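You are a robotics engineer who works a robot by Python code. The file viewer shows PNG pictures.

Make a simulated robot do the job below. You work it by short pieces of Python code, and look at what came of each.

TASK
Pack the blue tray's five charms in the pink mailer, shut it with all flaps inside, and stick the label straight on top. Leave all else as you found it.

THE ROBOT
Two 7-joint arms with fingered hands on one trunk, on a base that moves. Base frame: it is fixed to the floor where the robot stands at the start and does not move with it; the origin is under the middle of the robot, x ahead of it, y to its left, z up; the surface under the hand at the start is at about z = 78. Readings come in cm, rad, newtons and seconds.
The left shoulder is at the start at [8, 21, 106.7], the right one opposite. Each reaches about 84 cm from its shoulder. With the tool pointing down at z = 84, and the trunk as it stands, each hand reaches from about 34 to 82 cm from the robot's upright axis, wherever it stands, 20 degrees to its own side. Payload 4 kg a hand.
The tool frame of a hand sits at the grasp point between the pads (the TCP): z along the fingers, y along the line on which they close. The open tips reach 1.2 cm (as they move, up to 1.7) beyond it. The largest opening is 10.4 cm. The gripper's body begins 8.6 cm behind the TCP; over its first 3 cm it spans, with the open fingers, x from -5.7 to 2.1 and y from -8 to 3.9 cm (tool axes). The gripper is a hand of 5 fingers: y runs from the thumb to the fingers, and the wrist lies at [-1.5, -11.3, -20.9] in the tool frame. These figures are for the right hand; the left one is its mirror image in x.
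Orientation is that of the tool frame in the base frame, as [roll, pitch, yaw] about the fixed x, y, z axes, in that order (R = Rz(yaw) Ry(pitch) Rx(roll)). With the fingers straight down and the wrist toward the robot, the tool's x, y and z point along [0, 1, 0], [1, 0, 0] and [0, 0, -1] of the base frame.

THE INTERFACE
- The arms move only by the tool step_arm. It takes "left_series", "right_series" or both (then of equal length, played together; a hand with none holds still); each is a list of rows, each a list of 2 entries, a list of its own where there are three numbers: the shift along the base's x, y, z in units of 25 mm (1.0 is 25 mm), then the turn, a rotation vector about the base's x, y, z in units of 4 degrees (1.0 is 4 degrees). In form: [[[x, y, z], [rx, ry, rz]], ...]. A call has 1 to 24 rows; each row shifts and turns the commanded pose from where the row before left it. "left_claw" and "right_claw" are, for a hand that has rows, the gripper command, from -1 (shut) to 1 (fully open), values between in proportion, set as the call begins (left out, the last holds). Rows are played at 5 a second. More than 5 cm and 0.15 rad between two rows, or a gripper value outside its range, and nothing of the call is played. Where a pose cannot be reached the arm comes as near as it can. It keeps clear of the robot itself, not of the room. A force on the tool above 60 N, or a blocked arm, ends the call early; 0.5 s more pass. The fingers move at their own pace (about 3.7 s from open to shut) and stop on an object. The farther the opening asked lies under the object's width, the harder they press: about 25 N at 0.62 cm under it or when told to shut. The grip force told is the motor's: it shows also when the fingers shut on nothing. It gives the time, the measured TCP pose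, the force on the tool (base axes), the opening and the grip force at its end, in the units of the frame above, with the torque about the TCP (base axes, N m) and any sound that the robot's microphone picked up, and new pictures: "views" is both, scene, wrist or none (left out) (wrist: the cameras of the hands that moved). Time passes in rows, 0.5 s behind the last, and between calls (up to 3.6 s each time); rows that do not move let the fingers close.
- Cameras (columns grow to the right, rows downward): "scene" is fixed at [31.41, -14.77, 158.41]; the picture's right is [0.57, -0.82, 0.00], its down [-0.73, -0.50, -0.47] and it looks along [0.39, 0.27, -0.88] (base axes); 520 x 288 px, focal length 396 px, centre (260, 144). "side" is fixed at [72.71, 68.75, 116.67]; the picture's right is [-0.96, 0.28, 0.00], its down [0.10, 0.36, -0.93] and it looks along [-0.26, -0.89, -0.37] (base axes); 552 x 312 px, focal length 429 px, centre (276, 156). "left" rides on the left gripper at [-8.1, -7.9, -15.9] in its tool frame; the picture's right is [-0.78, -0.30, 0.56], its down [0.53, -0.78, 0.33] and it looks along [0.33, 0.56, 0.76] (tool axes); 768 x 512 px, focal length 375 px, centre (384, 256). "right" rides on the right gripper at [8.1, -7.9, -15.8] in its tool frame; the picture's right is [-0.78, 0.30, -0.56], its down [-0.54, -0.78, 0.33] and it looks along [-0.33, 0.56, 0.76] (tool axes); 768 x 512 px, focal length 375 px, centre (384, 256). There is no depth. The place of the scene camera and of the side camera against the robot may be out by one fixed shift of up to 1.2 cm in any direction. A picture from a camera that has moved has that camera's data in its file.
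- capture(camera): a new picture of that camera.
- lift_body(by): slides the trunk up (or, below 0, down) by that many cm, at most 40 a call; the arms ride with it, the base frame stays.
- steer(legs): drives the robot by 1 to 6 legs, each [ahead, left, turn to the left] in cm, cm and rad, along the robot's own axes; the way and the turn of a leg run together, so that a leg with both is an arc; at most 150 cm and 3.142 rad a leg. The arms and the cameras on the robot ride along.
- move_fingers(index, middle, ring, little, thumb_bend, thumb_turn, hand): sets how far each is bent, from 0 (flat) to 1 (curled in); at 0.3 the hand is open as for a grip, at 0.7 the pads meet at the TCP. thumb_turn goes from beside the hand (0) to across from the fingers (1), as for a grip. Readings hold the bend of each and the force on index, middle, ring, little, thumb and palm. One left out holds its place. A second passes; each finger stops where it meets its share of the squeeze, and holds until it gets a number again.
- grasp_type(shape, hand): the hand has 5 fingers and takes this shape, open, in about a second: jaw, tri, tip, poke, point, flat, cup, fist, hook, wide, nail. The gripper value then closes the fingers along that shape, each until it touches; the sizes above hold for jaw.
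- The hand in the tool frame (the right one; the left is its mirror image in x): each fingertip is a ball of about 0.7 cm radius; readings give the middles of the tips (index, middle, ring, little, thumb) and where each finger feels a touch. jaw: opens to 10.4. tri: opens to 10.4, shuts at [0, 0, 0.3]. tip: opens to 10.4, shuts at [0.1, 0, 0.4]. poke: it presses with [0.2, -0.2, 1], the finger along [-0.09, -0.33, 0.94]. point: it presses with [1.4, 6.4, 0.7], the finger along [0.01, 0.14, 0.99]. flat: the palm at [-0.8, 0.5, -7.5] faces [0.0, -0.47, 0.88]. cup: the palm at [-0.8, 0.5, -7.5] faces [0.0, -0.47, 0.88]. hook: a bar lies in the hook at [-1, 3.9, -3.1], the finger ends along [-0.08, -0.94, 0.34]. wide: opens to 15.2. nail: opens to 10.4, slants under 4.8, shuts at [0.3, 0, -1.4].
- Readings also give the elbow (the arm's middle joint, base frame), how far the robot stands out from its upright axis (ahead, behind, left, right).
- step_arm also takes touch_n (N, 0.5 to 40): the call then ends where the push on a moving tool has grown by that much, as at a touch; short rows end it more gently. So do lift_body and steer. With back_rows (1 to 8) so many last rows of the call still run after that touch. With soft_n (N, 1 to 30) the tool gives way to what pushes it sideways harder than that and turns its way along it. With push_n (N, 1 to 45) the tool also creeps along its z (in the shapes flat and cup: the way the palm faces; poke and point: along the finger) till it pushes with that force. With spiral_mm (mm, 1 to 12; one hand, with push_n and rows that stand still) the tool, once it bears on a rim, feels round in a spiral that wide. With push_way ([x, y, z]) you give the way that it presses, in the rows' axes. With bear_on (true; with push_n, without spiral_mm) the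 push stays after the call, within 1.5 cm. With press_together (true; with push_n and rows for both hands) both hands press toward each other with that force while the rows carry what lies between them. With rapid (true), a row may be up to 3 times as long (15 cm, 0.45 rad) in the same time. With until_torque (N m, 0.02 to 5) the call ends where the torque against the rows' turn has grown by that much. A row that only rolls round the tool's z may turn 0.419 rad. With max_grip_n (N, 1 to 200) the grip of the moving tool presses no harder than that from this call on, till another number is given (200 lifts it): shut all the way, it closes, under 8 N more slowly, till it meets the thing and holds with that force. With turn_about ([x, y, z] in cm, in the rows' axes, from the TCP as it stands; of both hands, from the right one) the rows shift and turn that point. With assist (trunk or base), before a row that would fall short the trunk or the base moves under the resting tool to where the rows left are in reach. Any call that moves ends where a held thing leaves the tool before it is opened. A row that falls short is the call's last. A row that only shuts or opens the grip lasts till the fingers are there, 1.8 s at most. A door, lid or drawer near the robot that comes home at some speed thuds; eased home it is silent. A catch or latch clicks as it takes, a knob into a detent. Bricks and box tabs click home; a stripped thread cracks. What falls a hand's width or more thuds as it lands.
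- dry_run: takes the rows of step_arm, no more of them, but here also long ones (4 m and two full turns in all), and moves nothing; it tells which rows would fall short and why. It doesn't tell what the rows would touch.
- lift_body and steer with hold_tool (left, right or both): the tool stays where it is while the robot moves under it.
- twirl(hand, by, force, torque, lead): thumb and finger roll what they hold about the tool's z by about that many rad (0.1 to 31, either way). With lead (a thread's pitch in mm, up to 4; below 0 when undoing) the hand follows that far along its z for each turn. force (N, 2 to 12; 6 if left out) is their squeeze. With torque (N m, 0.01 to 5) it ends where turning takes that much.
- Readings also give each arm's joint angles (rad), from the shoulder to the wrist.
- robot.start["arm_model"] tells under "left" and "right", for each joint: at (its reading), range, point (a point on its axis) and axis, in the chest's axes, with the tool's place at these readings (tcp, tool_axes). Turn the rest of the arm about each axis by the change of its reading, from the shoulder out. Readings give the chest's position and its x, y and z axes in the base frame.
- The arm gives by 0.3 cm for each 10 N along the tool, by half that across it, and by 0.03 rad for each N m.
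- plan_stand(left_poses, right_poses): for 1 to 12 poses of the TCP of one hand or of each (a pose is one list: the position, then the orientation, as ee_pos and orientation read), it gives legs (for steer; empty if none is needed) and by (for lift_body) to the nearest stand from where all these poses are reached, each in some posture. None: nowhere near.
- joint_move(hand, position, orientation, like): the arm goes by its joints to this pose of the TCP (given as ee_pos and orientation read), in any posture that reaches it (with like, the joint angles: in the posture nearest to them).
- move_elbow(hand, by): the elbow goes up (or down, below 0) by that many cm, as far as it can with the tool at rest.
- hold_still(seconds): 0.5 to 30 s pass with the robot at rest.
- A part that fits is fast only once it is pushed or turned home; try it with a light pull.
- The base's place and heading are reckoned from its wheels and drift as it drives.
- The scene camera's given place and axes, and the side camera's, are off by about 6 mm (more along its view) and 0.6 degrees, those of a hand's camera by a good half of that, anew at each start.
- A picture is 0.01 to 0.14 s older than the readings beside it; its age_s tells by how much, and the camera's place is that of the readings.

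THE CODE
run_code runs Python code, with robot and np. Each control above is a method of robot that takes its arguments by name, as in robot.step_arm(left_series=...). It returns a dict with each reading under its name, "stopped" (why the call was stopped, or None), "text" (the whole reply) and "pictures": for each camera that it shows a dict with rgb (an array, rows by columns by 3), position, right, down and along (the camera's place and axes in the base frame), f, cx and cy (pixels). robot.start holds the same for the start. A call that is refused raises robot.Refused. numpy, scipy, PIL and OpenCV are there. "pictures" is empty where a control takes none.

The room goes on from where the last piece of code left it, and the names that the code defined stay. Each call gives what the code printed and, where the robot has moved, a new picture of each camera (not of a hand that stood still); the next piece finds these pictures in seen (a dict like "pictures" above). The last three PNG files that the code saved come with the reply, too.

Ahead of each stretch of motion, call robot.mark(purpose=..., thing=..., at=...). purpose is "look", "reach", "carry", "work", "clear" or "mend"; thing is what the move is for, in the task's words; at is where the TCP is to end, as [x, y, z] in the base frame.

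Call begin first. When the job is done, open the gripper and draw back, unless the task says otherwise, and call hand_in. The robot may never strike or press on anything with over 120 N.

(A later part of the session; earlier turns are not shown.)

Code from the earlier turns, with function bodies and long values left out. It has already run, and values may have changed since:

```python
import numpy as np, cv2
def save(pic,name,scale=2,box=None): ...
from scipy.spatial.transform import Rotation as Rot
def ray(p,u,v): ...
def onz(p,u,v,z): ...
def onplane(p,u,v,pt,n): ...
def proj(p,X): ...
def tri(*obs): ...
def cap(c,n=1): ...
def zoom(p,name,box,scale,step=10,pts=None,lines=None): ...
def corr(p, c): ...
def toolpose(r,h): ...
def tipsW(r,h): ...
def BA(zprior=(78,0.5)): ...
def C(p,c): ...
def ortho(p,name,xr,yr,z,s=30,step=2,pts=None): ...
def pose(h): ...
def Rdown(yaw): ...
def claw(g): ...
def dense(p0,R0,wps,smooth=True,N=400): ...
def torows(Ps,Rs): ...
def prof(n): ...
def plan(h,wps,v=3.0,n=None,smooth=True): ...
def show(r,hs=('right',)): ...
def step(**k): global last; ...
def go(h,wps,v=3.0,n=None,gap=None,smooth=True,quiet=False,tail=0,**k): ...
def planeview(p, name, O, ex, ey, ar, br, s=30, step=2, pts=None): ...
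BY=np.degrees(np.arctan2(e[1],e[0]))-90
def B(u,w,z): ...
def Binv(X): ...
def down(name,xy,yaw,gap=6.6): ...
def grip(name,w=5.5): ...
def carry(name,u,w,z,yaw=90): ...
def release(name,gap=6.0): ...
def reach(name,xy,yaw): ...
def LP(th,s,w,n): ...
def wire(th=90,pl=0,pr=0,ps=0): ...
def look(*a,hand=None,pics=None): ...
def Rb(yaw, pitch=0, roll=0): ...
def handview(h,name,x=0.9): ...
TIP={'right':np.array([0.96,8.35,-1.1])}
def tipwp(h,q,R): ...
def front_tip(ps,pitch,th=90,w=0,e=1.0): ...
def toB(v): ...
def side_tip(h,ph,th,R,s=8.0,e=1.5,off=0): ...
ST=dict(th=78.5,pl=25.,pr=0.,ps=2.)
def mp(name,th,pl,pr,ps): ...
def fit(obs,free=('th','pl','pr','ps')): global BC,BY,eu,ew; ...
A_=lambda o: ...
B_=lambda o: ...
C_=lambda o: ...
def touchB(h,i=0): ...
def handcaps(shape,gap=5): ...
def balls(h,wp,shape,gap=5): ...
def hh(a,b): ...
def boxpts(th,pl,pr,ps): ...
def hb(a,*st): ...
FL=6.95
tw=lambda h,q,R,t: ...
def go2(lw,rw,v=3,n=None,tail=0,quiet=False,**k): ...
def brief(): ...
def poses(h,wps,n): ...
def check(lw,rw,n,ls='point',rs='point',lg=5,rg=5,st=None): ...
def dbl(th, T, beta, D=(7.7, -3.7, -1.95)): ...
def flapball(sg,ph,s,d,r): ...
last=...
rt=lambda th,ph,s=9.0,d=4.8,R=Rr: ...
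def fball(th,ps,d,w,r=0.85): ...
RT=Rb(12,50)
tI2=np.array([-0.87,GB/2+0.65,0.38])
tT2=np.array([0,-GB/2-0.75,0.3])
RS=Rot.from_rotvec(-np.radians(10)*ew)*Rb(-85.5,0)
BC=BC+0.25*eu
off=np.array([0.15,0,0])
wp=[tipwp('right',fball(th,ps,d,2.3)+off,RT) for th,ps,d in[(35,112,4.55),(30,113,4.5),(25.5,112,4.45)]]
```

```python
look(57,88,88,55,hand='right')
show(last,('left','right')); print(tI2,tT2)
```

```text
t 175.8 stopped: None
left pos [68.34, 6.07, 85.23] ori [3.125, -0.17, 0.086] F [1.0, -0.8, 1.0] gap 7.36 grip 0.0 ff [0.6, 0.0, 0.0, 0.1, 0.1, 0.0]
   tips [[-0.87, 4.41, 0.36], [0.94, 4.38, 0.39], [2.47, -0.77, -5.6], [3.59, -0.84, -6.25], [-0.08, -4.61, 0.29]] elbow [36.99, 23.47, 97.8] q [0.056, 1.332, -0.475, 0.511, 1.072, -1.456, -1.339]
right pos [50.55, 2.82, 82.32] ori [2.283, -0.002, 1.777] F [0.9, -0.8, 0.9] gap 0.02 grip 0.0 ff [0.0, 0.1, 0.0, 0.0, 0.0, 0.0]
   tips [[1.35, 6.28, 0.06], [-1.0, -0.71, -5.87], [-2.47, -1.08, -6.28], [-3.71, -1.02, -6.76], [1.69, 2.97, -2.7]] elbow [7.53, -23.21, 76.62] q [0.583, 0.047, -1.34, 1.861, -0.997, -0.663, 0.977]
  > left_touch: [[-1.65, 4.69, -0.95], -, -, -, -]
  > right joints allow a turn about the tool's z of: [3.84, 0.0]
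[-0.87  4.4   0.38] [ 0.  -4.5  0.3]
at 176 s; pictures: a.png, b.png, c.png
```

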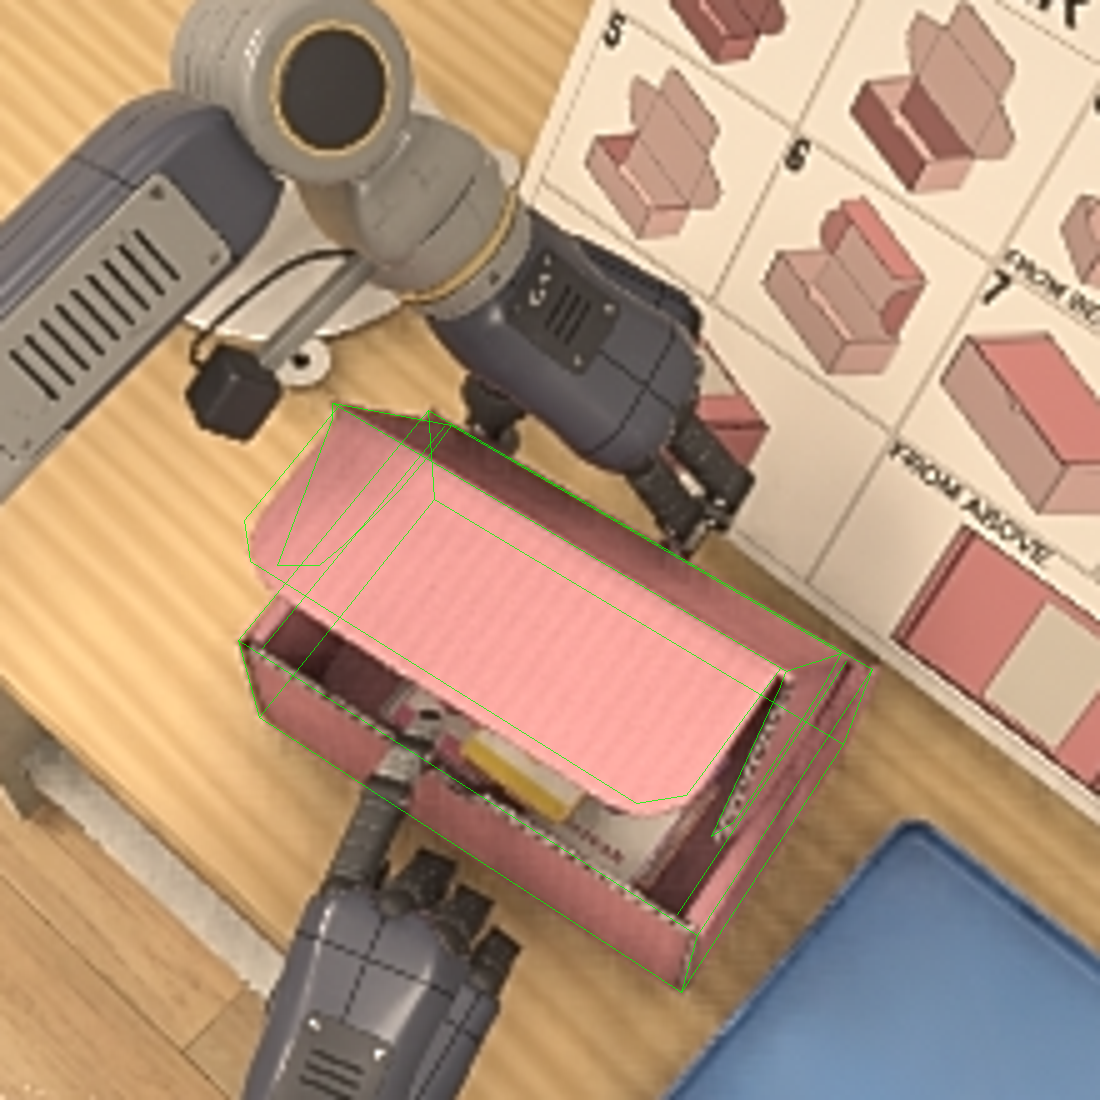

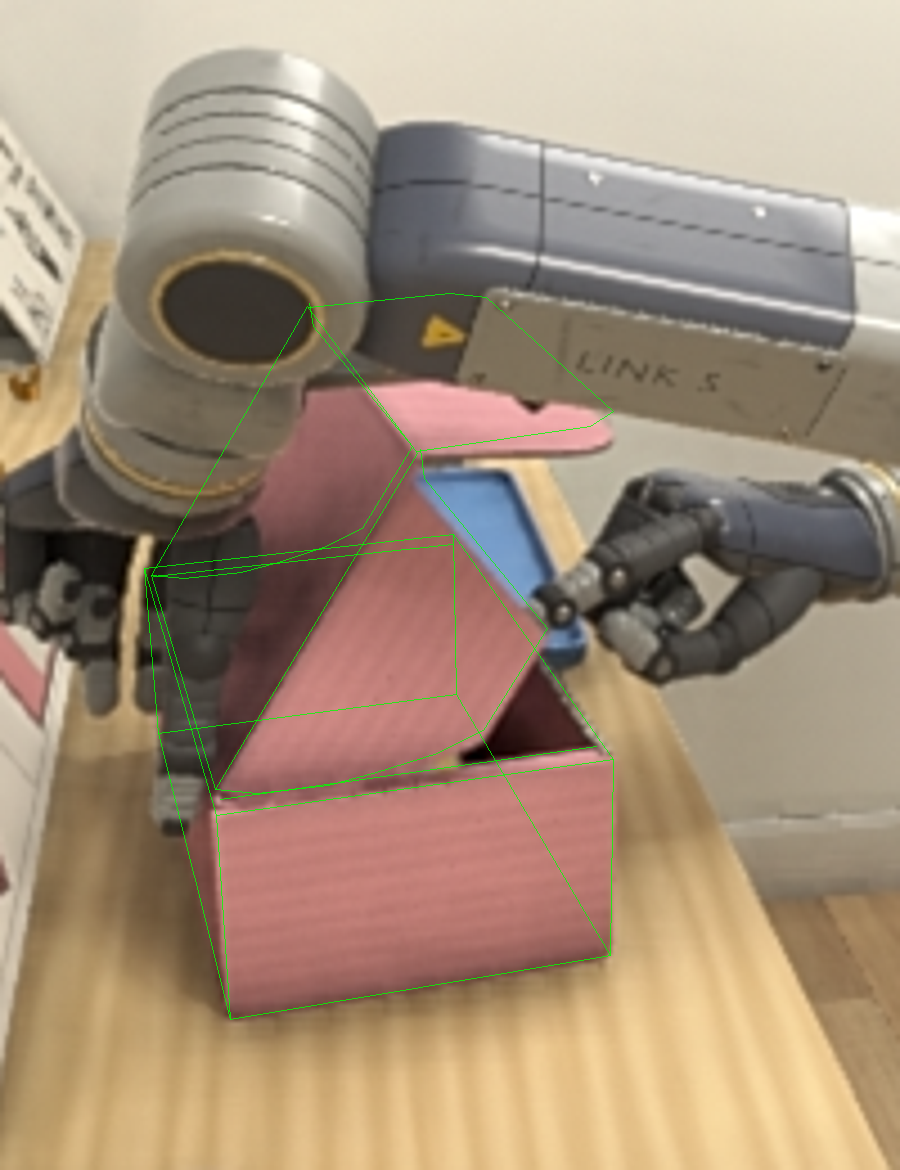

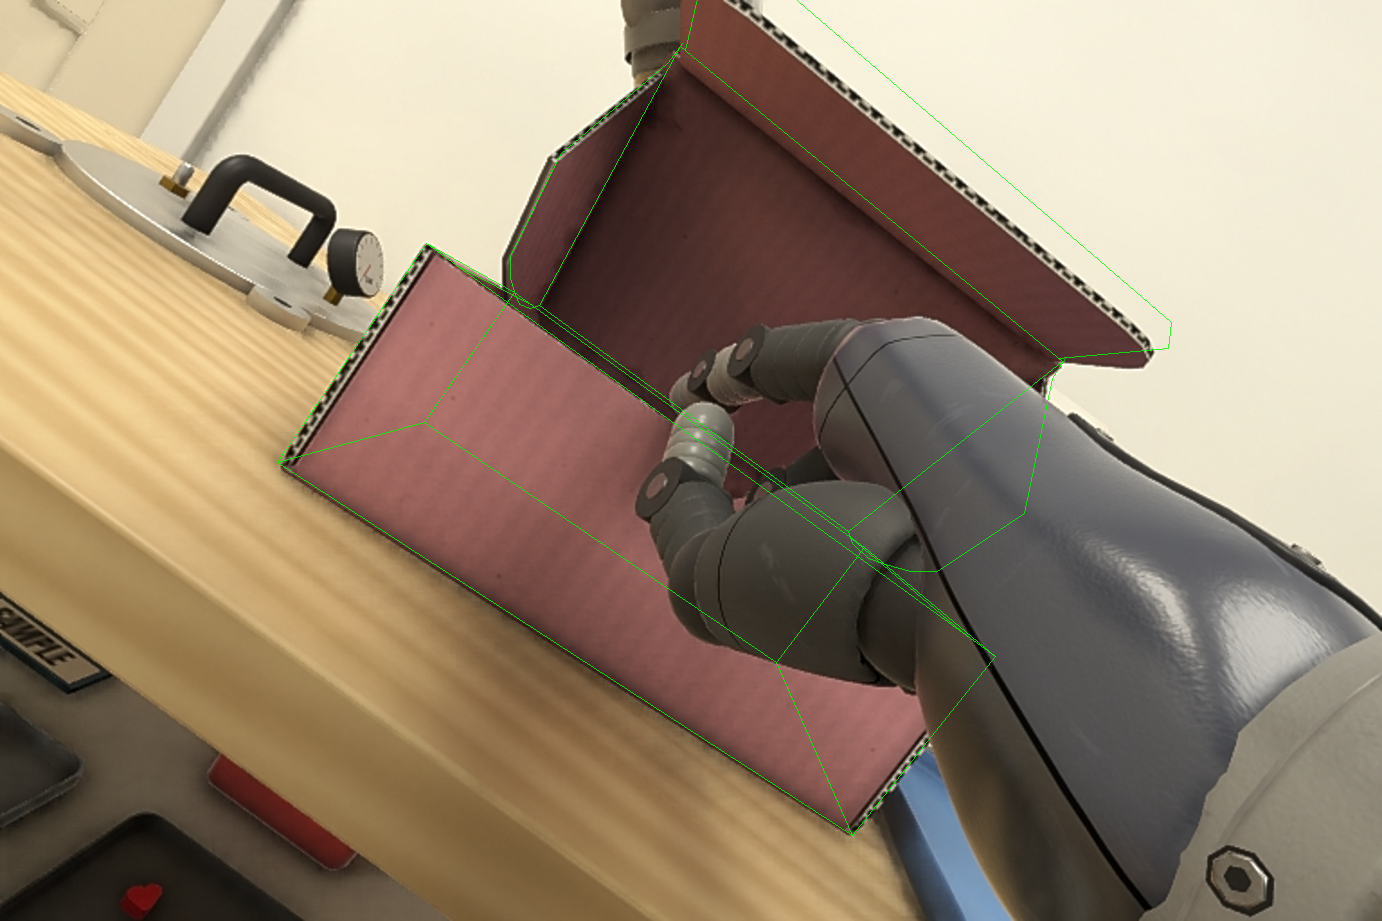

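```python
ST.update(th=56.5,pl=87,pr=87,ps=63)
def lidL(th,s=5,n=-0.92,w=-2.2): return (B(*LP(th,s,w,n))-RS.apply(tI2),RS)
pl,_=pose('left')
lw=[(pl+[0.2,-0.1,2.0],RS),lidL(56.5,2.2,-1.9,-1.7),lidL(56.5,5,-1.35)]
rw=[tipwp('right',q,RT) for q in[(-8.2,2.3,89.5),(-9.6,2.3,94),(-9.0,2.3,97.8),(-6.8,2.3,98.8),fball(56.5,63,4.2,2.3,1.25)]]
check(lw,rw,10,ls='tri',lg=7.4)
a=plan('left',lw,3,9);b=plan('right',rw,3,9)
print(robot.dry_run(left_series=a,right_series=b)['text'])
path=[(53,65),(48,73),(43,86),(40,99),(37.5,110),(33,113),(29,113),(25.5,112)]
for th,ps in path:
    L=lidL(th);R_=tipwp('right',fball(th,ps,4.3,2.3)+off*(ps-63)/47,RT)
    A=balls('left',L,'tri',7.4);Bq=balls('right',R_,'point')
    print(th,ps,hb(A,th,89,89,ps),hb(Bq,th,89,89,ps),hh(A,Bq)[0],Binv(L[0]+RS.apply(tT2)),Binv(L[0]+RS.apply(tI2)))
print([j['range'] for j in robot.start['arm_model']['left']['joints']] if 'joints' in robot.start['arm_model']['left'] else robot.start['arm_model']['left'])
```

```text
1 L {'lid': (0.1, [-0.9, 4.8, -1.1]), 'L': (1.1, [-0.0, -4.5, -1.5]), 'wall': (0.3, [-0.9, 4.8, -1.1])} R {'wall': (0.7, [1.4, 6.3, 0.0])} hh 11.8 zmin 84.3 83.3
2 L {'lid': (0.4, [-0.9, 4.6, -0.4]), 'L': (1.3, [-0.0, -4.5, -0.6]), 'wall': (0.5, [-0.9, 4.5, 0.0])} R {} hh 12.7 zmin 84.9 84.1
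3 L {'lid': (0.6, [-0.9, 4.4, 0.4]), 'L': (1.5, [-0.0, -4.4, 0.3]), 'wall': (0.7, [-0.9, 4.4, 0.4])} R {} hh 12.6 zmin 85.8 85.6
4 L {'lid': (0.9, [-0.9, 4.4, 0.4]), 'wall': (1.2, [-0.9, 4.4, 0.4])} R {} hh 12.0 zmin 86.8 87.7
5 L {'lid': (1.0, [-0.9, 4.4, 0.4])} R {} hh 10.9 zmin 87.6 89.8
6 L {'lid': (1.0, [-0.9, 4.4, 0.4])} R {'F': (1.0, [1.4, 6.3, 0.0])} hh 9.5 zmin 88.5 92.2
7 L {'lid': (1.0, [-0.9, 4.4, 0.4])} R {'F': (1.4, [1.4, 6.3, 0.0])} hh 8.3 zmin 89.2 93.8
8 L {'lid': (0.8, [-0.9, 4.4, 0.4])} R {} hh 7.7 zmin 89.9 94.4
9 L {'lid': (0.6, [-0.9, 4.4, 0.4])} R {'F': (0.9, [1.4, 6.3, 0.0])} hh 6.8 zmin 90.2 93.8
10 L {'lid': (0.5, [-0.9, 4.4, 0.4])} R {'F': (0.4, [1.4, 6.3, 0.0])} hh 6.3 zmin 90.4 93.3
every row is in reach
left fingertips at the last pose, as now bent (base frame): [[65.0, 0.5, 91.0], [66.7, 0.6, 91.3], [66.8, 5.8, 97.5], [67.8, 6.0, 98.3], [65.1, 9.4, 91.2]]
right fingertips at the last pose, as now bent (base frame): [[55.1, 4.9, 97.6], [46.9, 0.8, 96.1], [46.6, -0.8, 96.2], [46.6, -2.0, 96.5], [50.9, 4.4, 97.0]]
53 65 {'lid': (0.1, [-0.9, 4.4, 0.4])} {'F': (-0.0, [1.4, 6.3, 0.0])} 6.7 [ 4.38  6.74 90.85] [ 4.23 -2.2  90.75]
48 73 {'lid': (0.1, [-0.9, 4.4, 0.4])} {'F': (-0.1, [1.4, 6.3, 0.0])} 7.6 [ 3.99  6.74 90.64] [ 3.84 -2.2  90.53]
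43 86 {'lid': (0.1, [-0.9, 4.4, 0.4])} {'F': (-0.1, [1.4, 6.3, 0.0])} 8.0 [ 3.62  6.74 90.39] [ 3.47 -2.2  90.28]
40 99 {'lid': (0.1, [-0.9, 4.4, 0.4])} {'F': (-0.1, [1.4, 6.3, 0.0])} 8.0 [ 3.41  6.74 90.23] [ 3.26 -2.2  90.12]
37.5 110 {'lid': (0.1, [-0.9, 4.4, 0.4])} {'F': (-0.2, [1.4, 6.3, 0.0])} 7.8 [ 3.25  6.74 90.08] [ 3.09 -2.2  89.97]
33 113 {'lid': (0.1, [-0.9, 4.4, 0.4])} {'F': (-0.2, [1.4, 6.3, 0.0])} 8.0 [ 2.96  6.74 89.8 ] [ 2.81 -2.2  89.69]
29 113 {'lid': (0.1, [-0.9, 4.4, 0.4])} {'F': (-0.2, [1.4, 6.3, 0.0])} 8.2 [ 2.73  6.74 89.54] [ 2.57 -2.2  89.43]
25.5 112 {'lid': (0.1, [-0.9, 4.4, 0.4])} {'F': (-0.2, [1.4, 6.3, 0.0]), 'wall': (0.8, [1.4, 6.3, 0.0])} 8.2 [ 2.54  6.74 89.29] [ 2.38 -2.2  89.18]
{'at': [0.7285, 0.84317, -0.47141, 1.98845, 0.57544, -2.01097, 0.16755], 'range': [[-1.8675, 1.8675], [-1.15192, 2.16421], [-2.56563, 2.56563], [0.03491, 2.56563], [-2.86234, 2.86234], [-2.00713, 2.00713], [-3.00197, 3.00197]], 'point': [[7.69, 20.95, 7.04], [7.71, 20.95, 0.04], [12.74, 25.43, -5.93], [23.0, 35.76, -21.2], [25.71, 33.36, -12.09], [34.94, 30.27, 5.85], [39.17, 30.28, 0.27]], 'axis': [[-0.0027, -0.0005, 1.0], [0.6658, -0.7461, 0.0014], [-0.5589, -0.4975, 0.6634], [0.3687, -0.8657, -0.3385], [-0.4522, 0.1512, -0.879], [-0.1326, -0.986, -0.1013], [-0.6052, -0.0004, 0.7961]], 'slides': [False, False, False, False, False, False, False], 'tcp': [46.37, 28.78, -15.03], 'tool_axes': [[-0.0001, 1.0, 0.0004], [1.0, 0.0001, 0.0043], [0.0043, 0.0004, -1.0]]}
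at 176 s; pictures: scene, side
```

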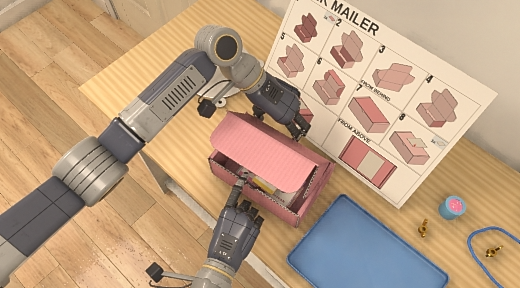

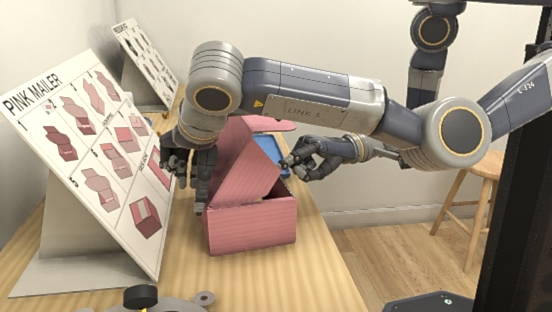

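```python
RS2=Rot.from_euler('xz',[-0.6,0.9],degrees=True)*RS
def lidL(th,s=5,n=-0.92,w=-2.2): return (B(*LP(th,s,w,n))-RS2.apply(tI2),RS2)
def seq(h,ws):
    p,R=pose(h);return torows(np.array([p]+[w[0] for w in ws]),Rot.concatenate([R]+[w[1] for w in ws]))
lw=[(pl+[0.3,-0.1,2.0],RS),lidL(56.5,2.2,-1.9,-1.7),lidL(56.5,5,-1.3)]
rw=[tipwp('right',q,RT) for q in[(-8.2,2.3,89.5),(-9.8,2.3,94),(-9.2,2.3,97.9),(-6.8,2.3,98.9),fball(56.5,63,4.2,2.3,1.25)]]
robot.mark(purpose='mend',thing='lid and front flap of the pink mailer',at=list(map(float,rw[-1][0])))
go2(lw,rw,n=10)
P=np.array([(56.5,63),(53,65),(48,73),(43,86),(40,99),(37.5,110)])
t=np.linspace(0,5,12)[1:];TH=np.interp(t,range(6),P[:,0]);PS=np.interp(t,range(6),P[:,1])
lw=[lidL(th,5,-0.92+0.2*max(0,(ps-80)/30)) for th,ps in zip(TH,PS)]
rw=[tipwp('right',fball(th,ps,4.2,2.3)+np.array([0.25,0,0])*(ps-63)/47,RT) for th,ps in zip(TH,PS)]
if not last['stopped']:
    robot.mark(purpose='work',thing='lid and front flap of the pink mailer',at=list(map(float,rw[-1][0])))
    step(left_series=seq('left',lw),right_series=seq('right',rw));brief()
look(37.5,89,89,110,hand='right')
```

```text
t 179.0 stopped None
left idx [ 4.75 -2.21 91.03] thumb [ 4.68  6.93 91.19] F [-0.1 -0.3  0.4] ff [0.1, 0.0, 0.0, 0.0, 0.0, 0.1] tip [-0.87, 4.5, 0.43] touch [] elbow [36.51, 24.7, 98.02]
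right idx [-5.18  2.29 97.69] thumb [-9.25  1.84 97.02] F [ 1.2 -0.1  0.9] ff [0.0, 0.0, 0.1, 0.0, 0.0, 0.0] tip [1.29, 6.1, -0.01] touch [] elbow [20.46, -26.01, 79.65]
t 181.7 stopped None
left idx [ 3.04 -2.32 89.74] thumb [ 3.12  6.77 89.83] F [ 0.9 -0.   2.5] ff [0.3, 0.0, 0.0, 0.0, 2.4, 0.1] tip [-0.87, 4.5, 0.43] touch [(0, array([ 2.84, -2.62, 89.01])), (4, array([ 3.  ,  7.23, 88.99]))] elbow [35.79, 25.71, 95.6]
right idx [-5.82  2.26 90.41] thumb [-9.99  1.74 89.62] F [-3.2  -0.39  1.9 ] ff [4.2, 0.1, 0.0, 0.1, 0.0, 0.0] tip [1.34, 6.22, 0.05] touch [(0, array([-5.01,  2.12, 90.64]))] elbow [11.17, -24.92, 76.85]
at 182 s; pictures: scene, right, left, side, a.png, b.png, c.png
```

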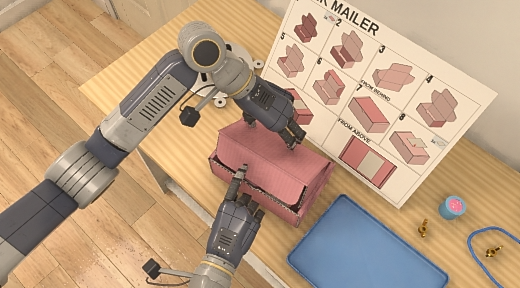

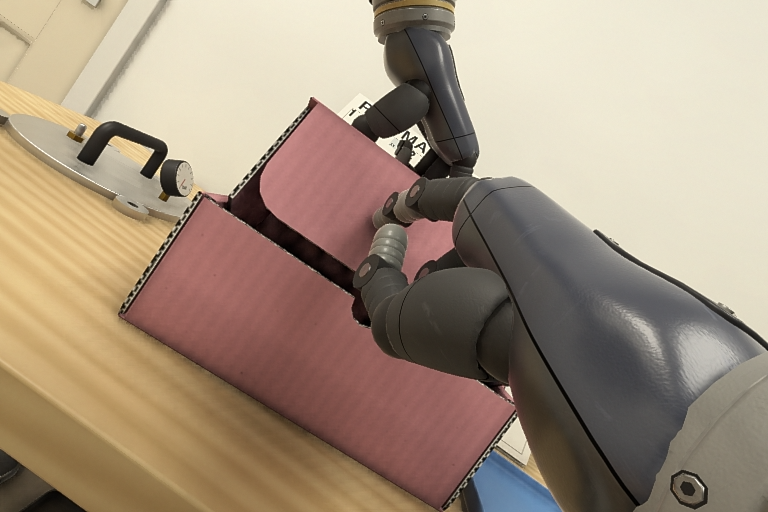

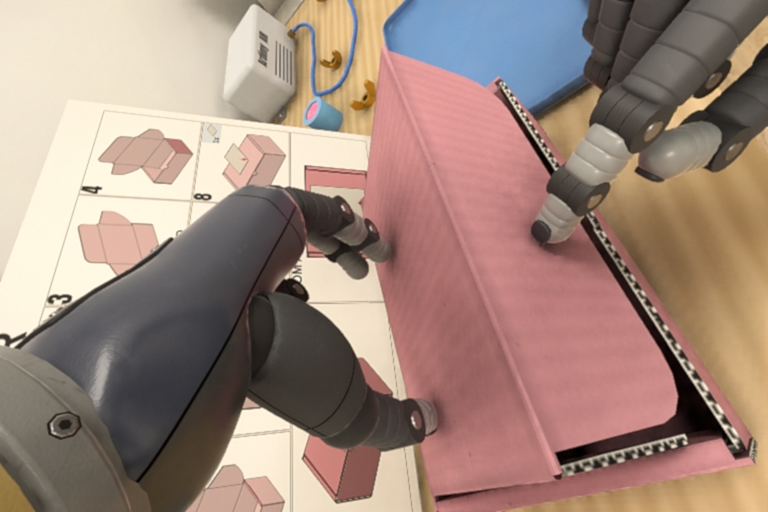

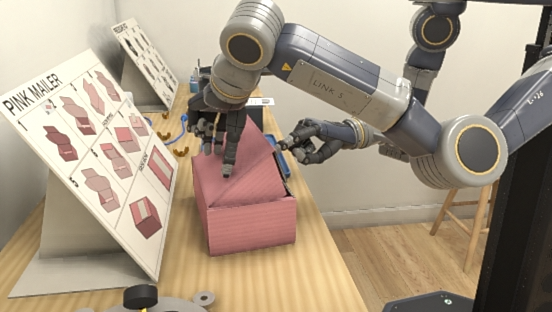

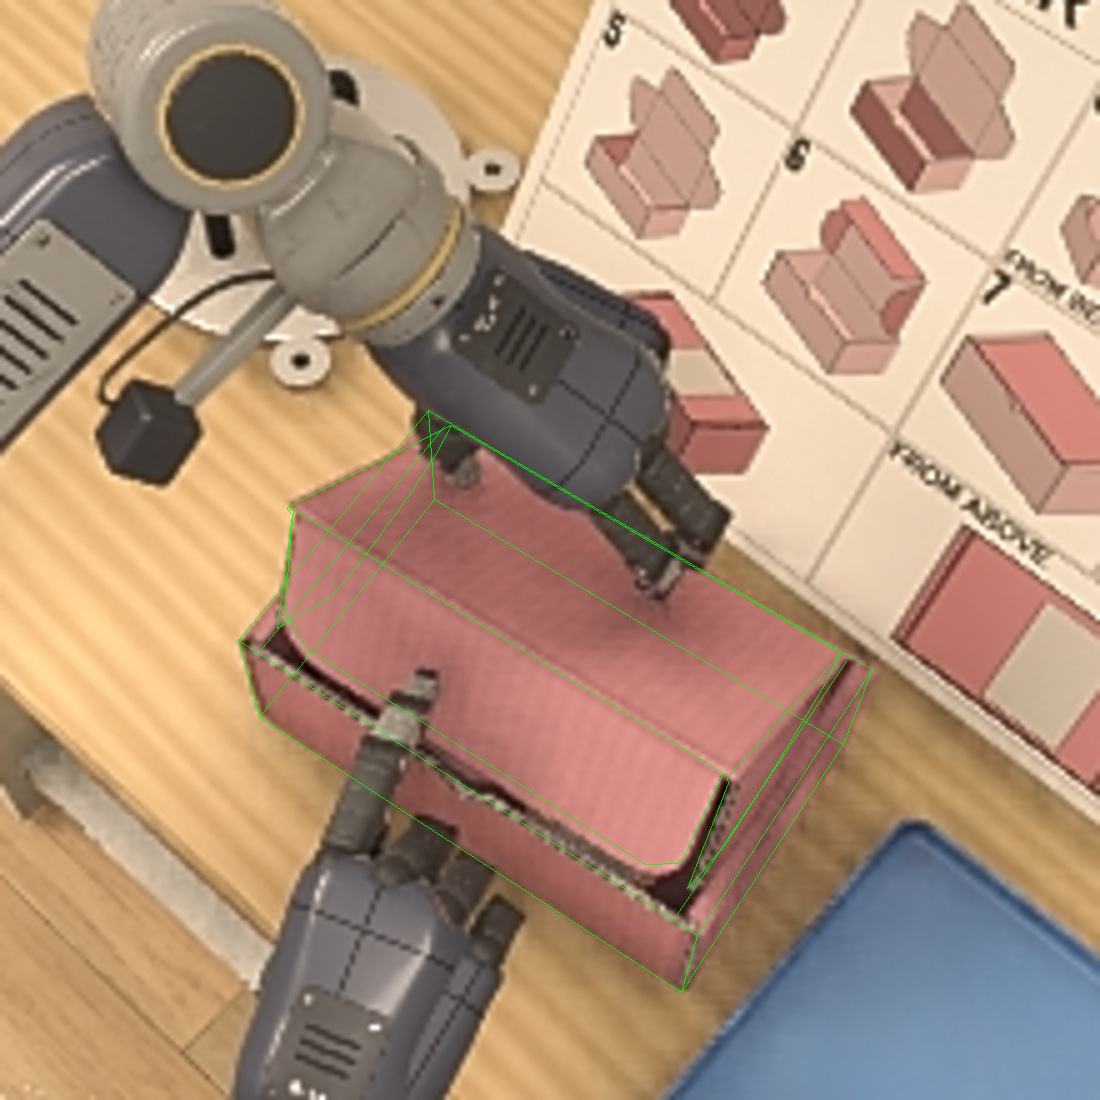

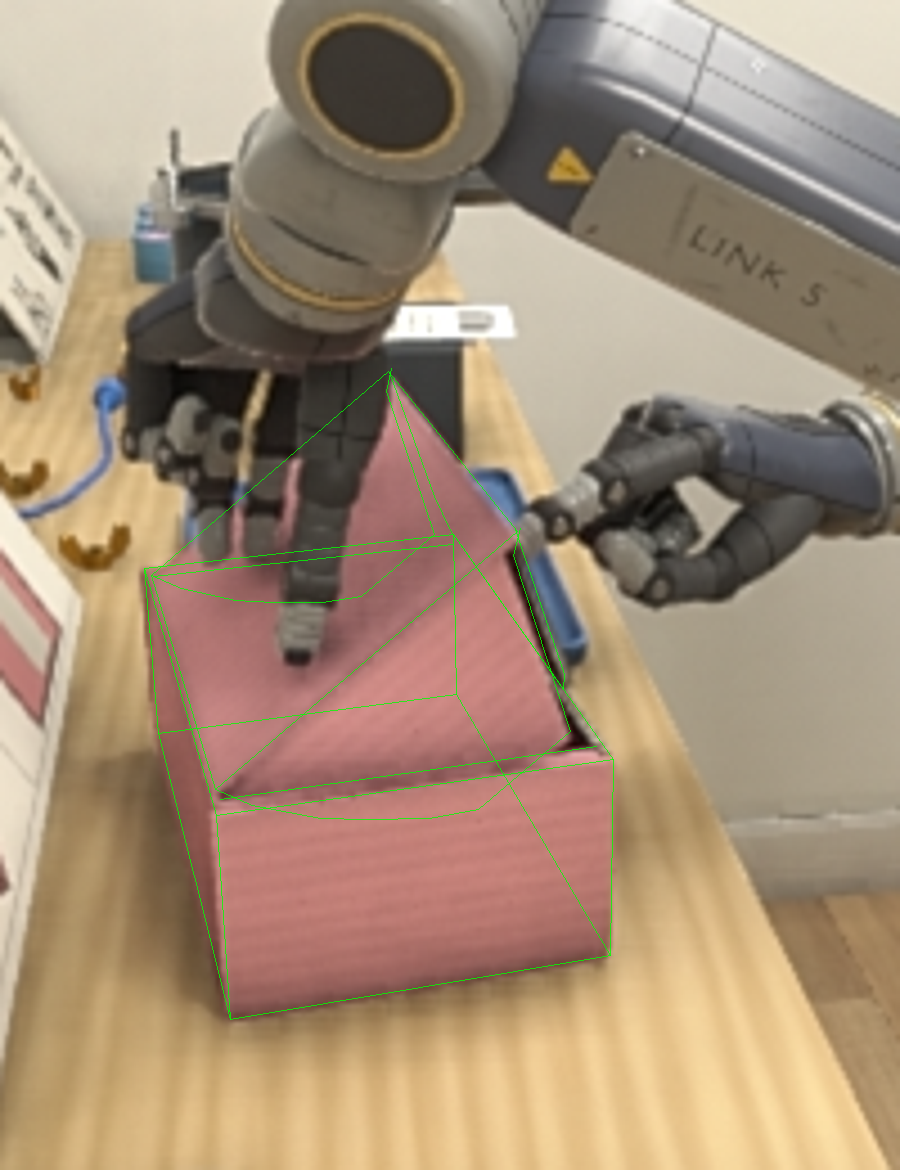

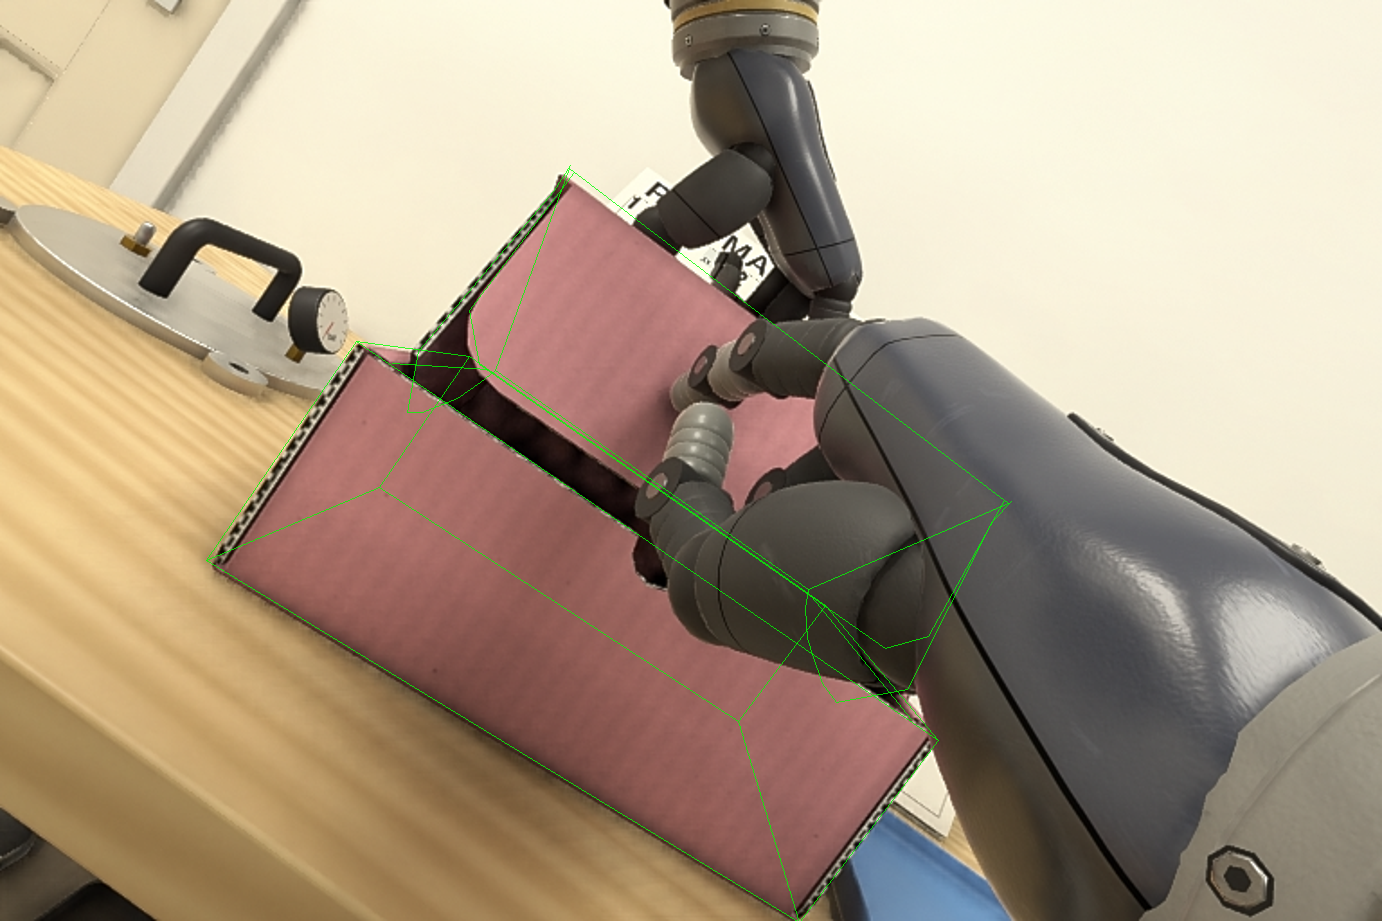

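```python
def drows(ps_): 
    ps_=np.array(ps_);return [[list(map(float,d/2.5)),[0,0,0]] for d in np.diff(ps_,axis=0)]
P=[(36.7,108),(35.7,110),(34.3,111.5),(32.3,112),(30,112),(27.5,111.5),(25.5,110.5)]
L=[B(*LP(th,5,0,-0.8)) for th,ps in P];Rr=[B(*fball(th,ps,4.1,0)) for th,ps in P]
robot.mark(purpose='work',thing='lid and front flap of the pink mailer',at=list(map(float,pose('right')[0]+Rr[-1]-Rr[0])))
step(left_series=drows(L),right_series=drows(Rr));brief()
look(25.5,89,89,110,hand='left')
```

```text
t 183.3 stopped None
left idx [ 2.35 -1.96 89.06] thumb [ 2.39  6.23 89.17] F [1.8 0.6 2.8] ff [1.9, 0.1, 0.2, 0.1, 1.4, 0.1] tip [-0.78, 4.08, 0.51] touch [(0, array([ 2.09, -2.42, 88.24])), (4, array([ 2.31,  6.66, 88.18]))] elbow [34.95, 25.48, 95.08]
right idx [-6.21  2.34 87.79] thumb [-10.38   1.81  87.01] F [-3.3  -0.49  0.8 ] ff [3.2, 0.1, 0.0, 0.0, 0.0, 0.0] tip [1.34, 6.22, 0.05] touch [(0, array([-5.38,  2.23, 88.03]))] elbow [7.54, -23.03, 76.77]
at 183 s; pictures: scene, right, left, side, a.png, b.png, c.png
```

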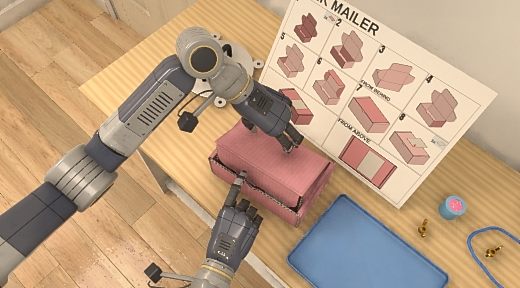

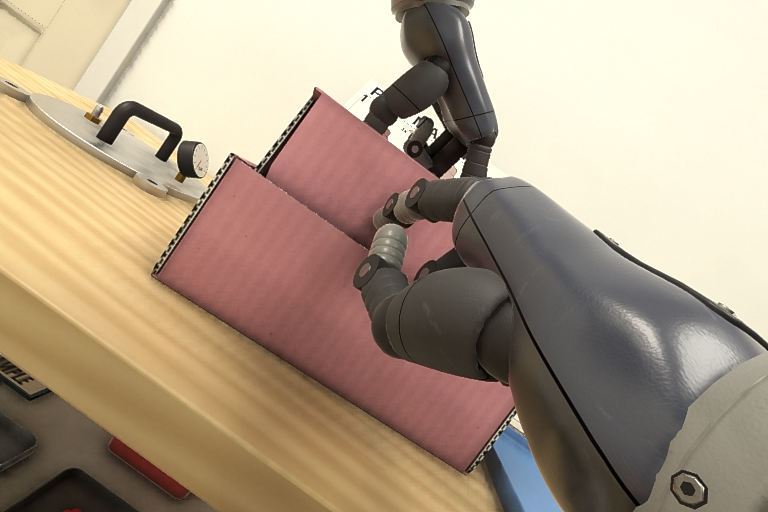

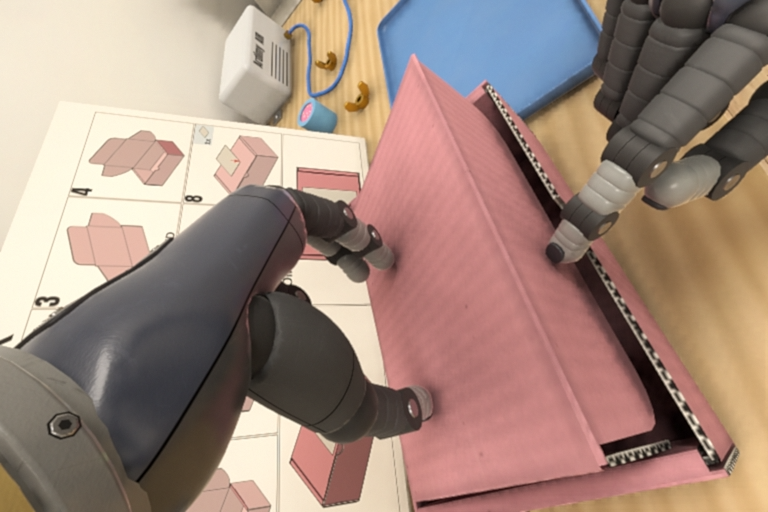

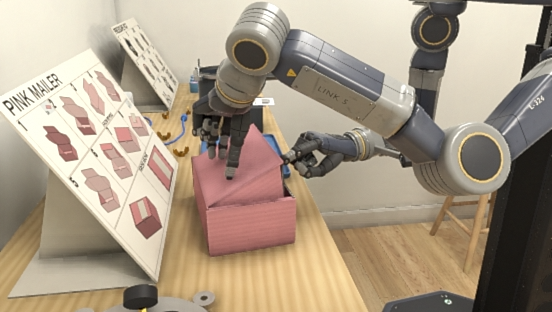

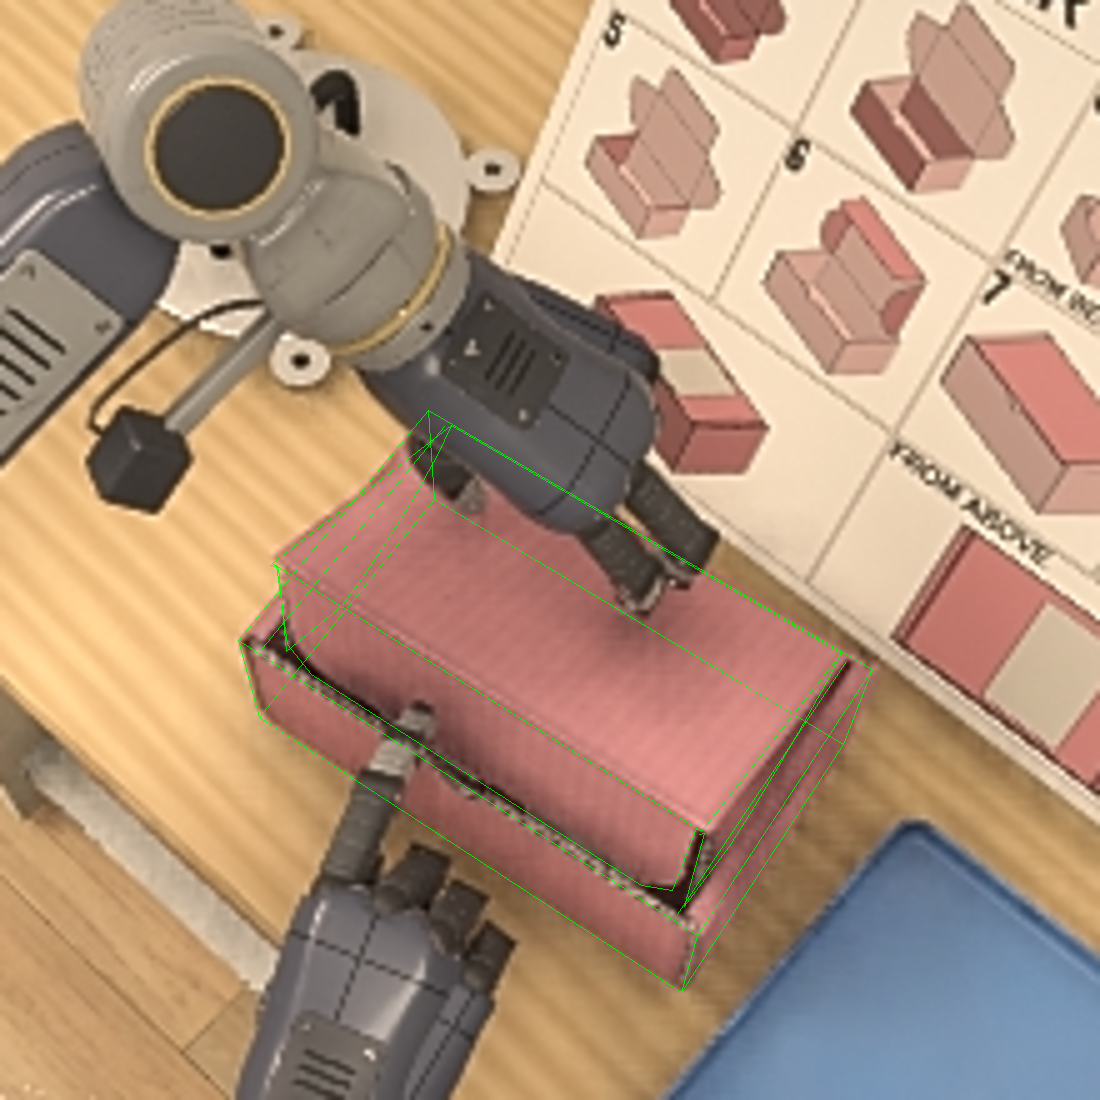

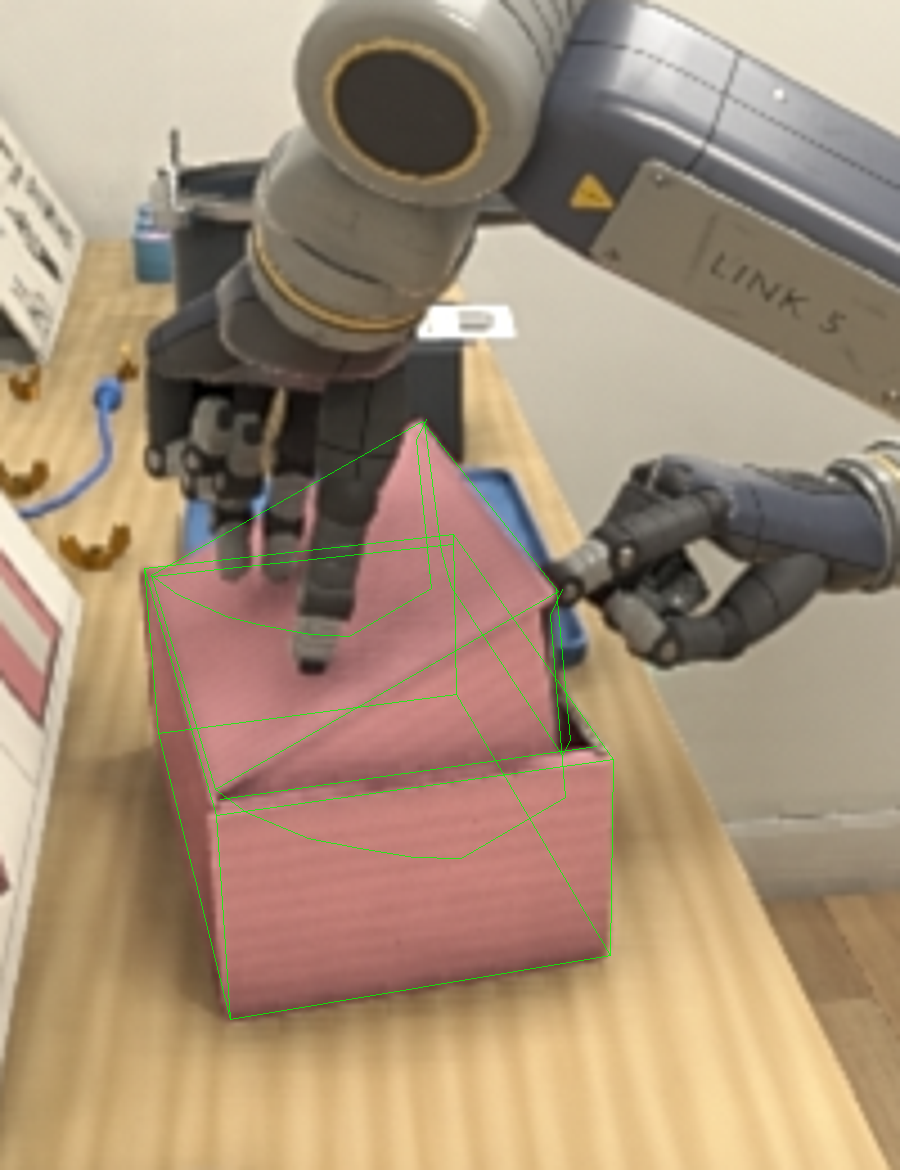

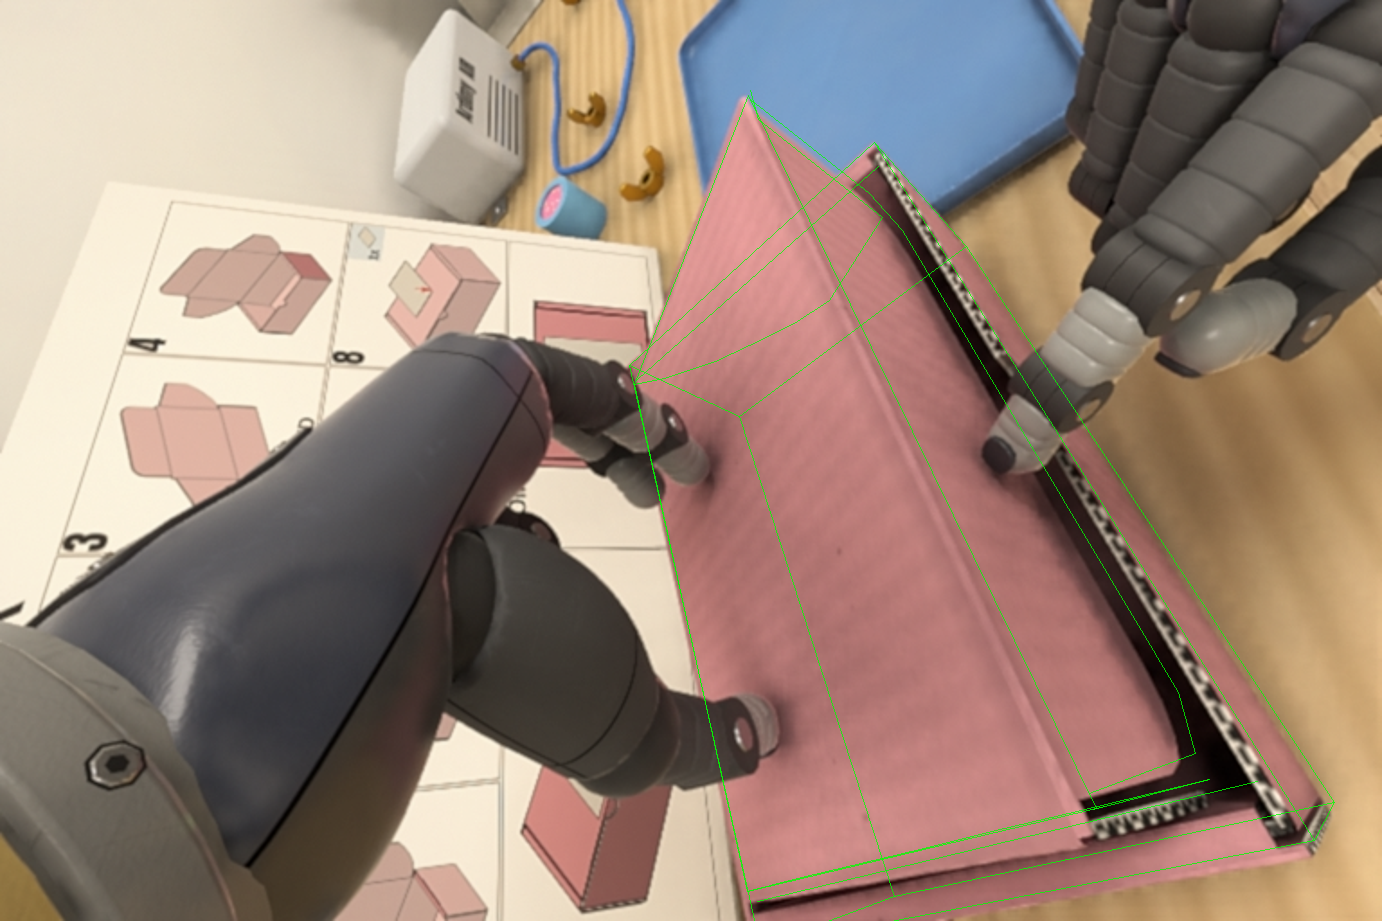

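```python
TH=[25.5,23.5,20.5,17,13,9,5.5,2.5,0.7,0]
L=[B(*LP(th,5,0,-0.8)) for th in TH]
Rr=[B(u,0,z) for u,z in[(-6.2,87.8),(-6.45,87.55),(-6.7,87.4),(-6.95,87.4),(-7.3,87.5),(-7.7,87.8),(-8.0,88.1),(-8.2,88.4),(-8.3,88.6),(-8.3,88.7)]]
robot.mark(purpose='work',thing='lid of the pink mailer',at=list(map(float,pose('left')[0]+L[-1]-L[0])))
step(left_series=drows(L),right_series=drows(Rr));brief()
look(0,89,89,90,hand='left')
```

```text
t 185.7 stopped None
left idx [ 1.67 -2.1  87.04] thumb [ 1.82  6.72 87.15] F [1.5 0.3 5.7] ff [2.3, 0.0, 0.0, 0.1, 2.3, 0.0] tip [-0.75, 4.31, 0.49] touch [(0, array([ 1.29, -2.53, 86.23])), (4, array([ 1.6 ,  7.13, 86.3 ]))] elbow [34.35, 25.77, 93.32]
right idx [-8.22  2.23 88.79] thumb [-12.42   1.73  87.97] F [ 0.5 -0.2 -0.6] ff [0.1, 0.0, 0.1, 0.0, 0.0, 0.1] tip [1.32, 6.3, 0.02] touch [] elbow [3.37, -20.26, 77.12]
at 186 s; pictures: scene, right, left, side, a.png, b.png, c.png
```

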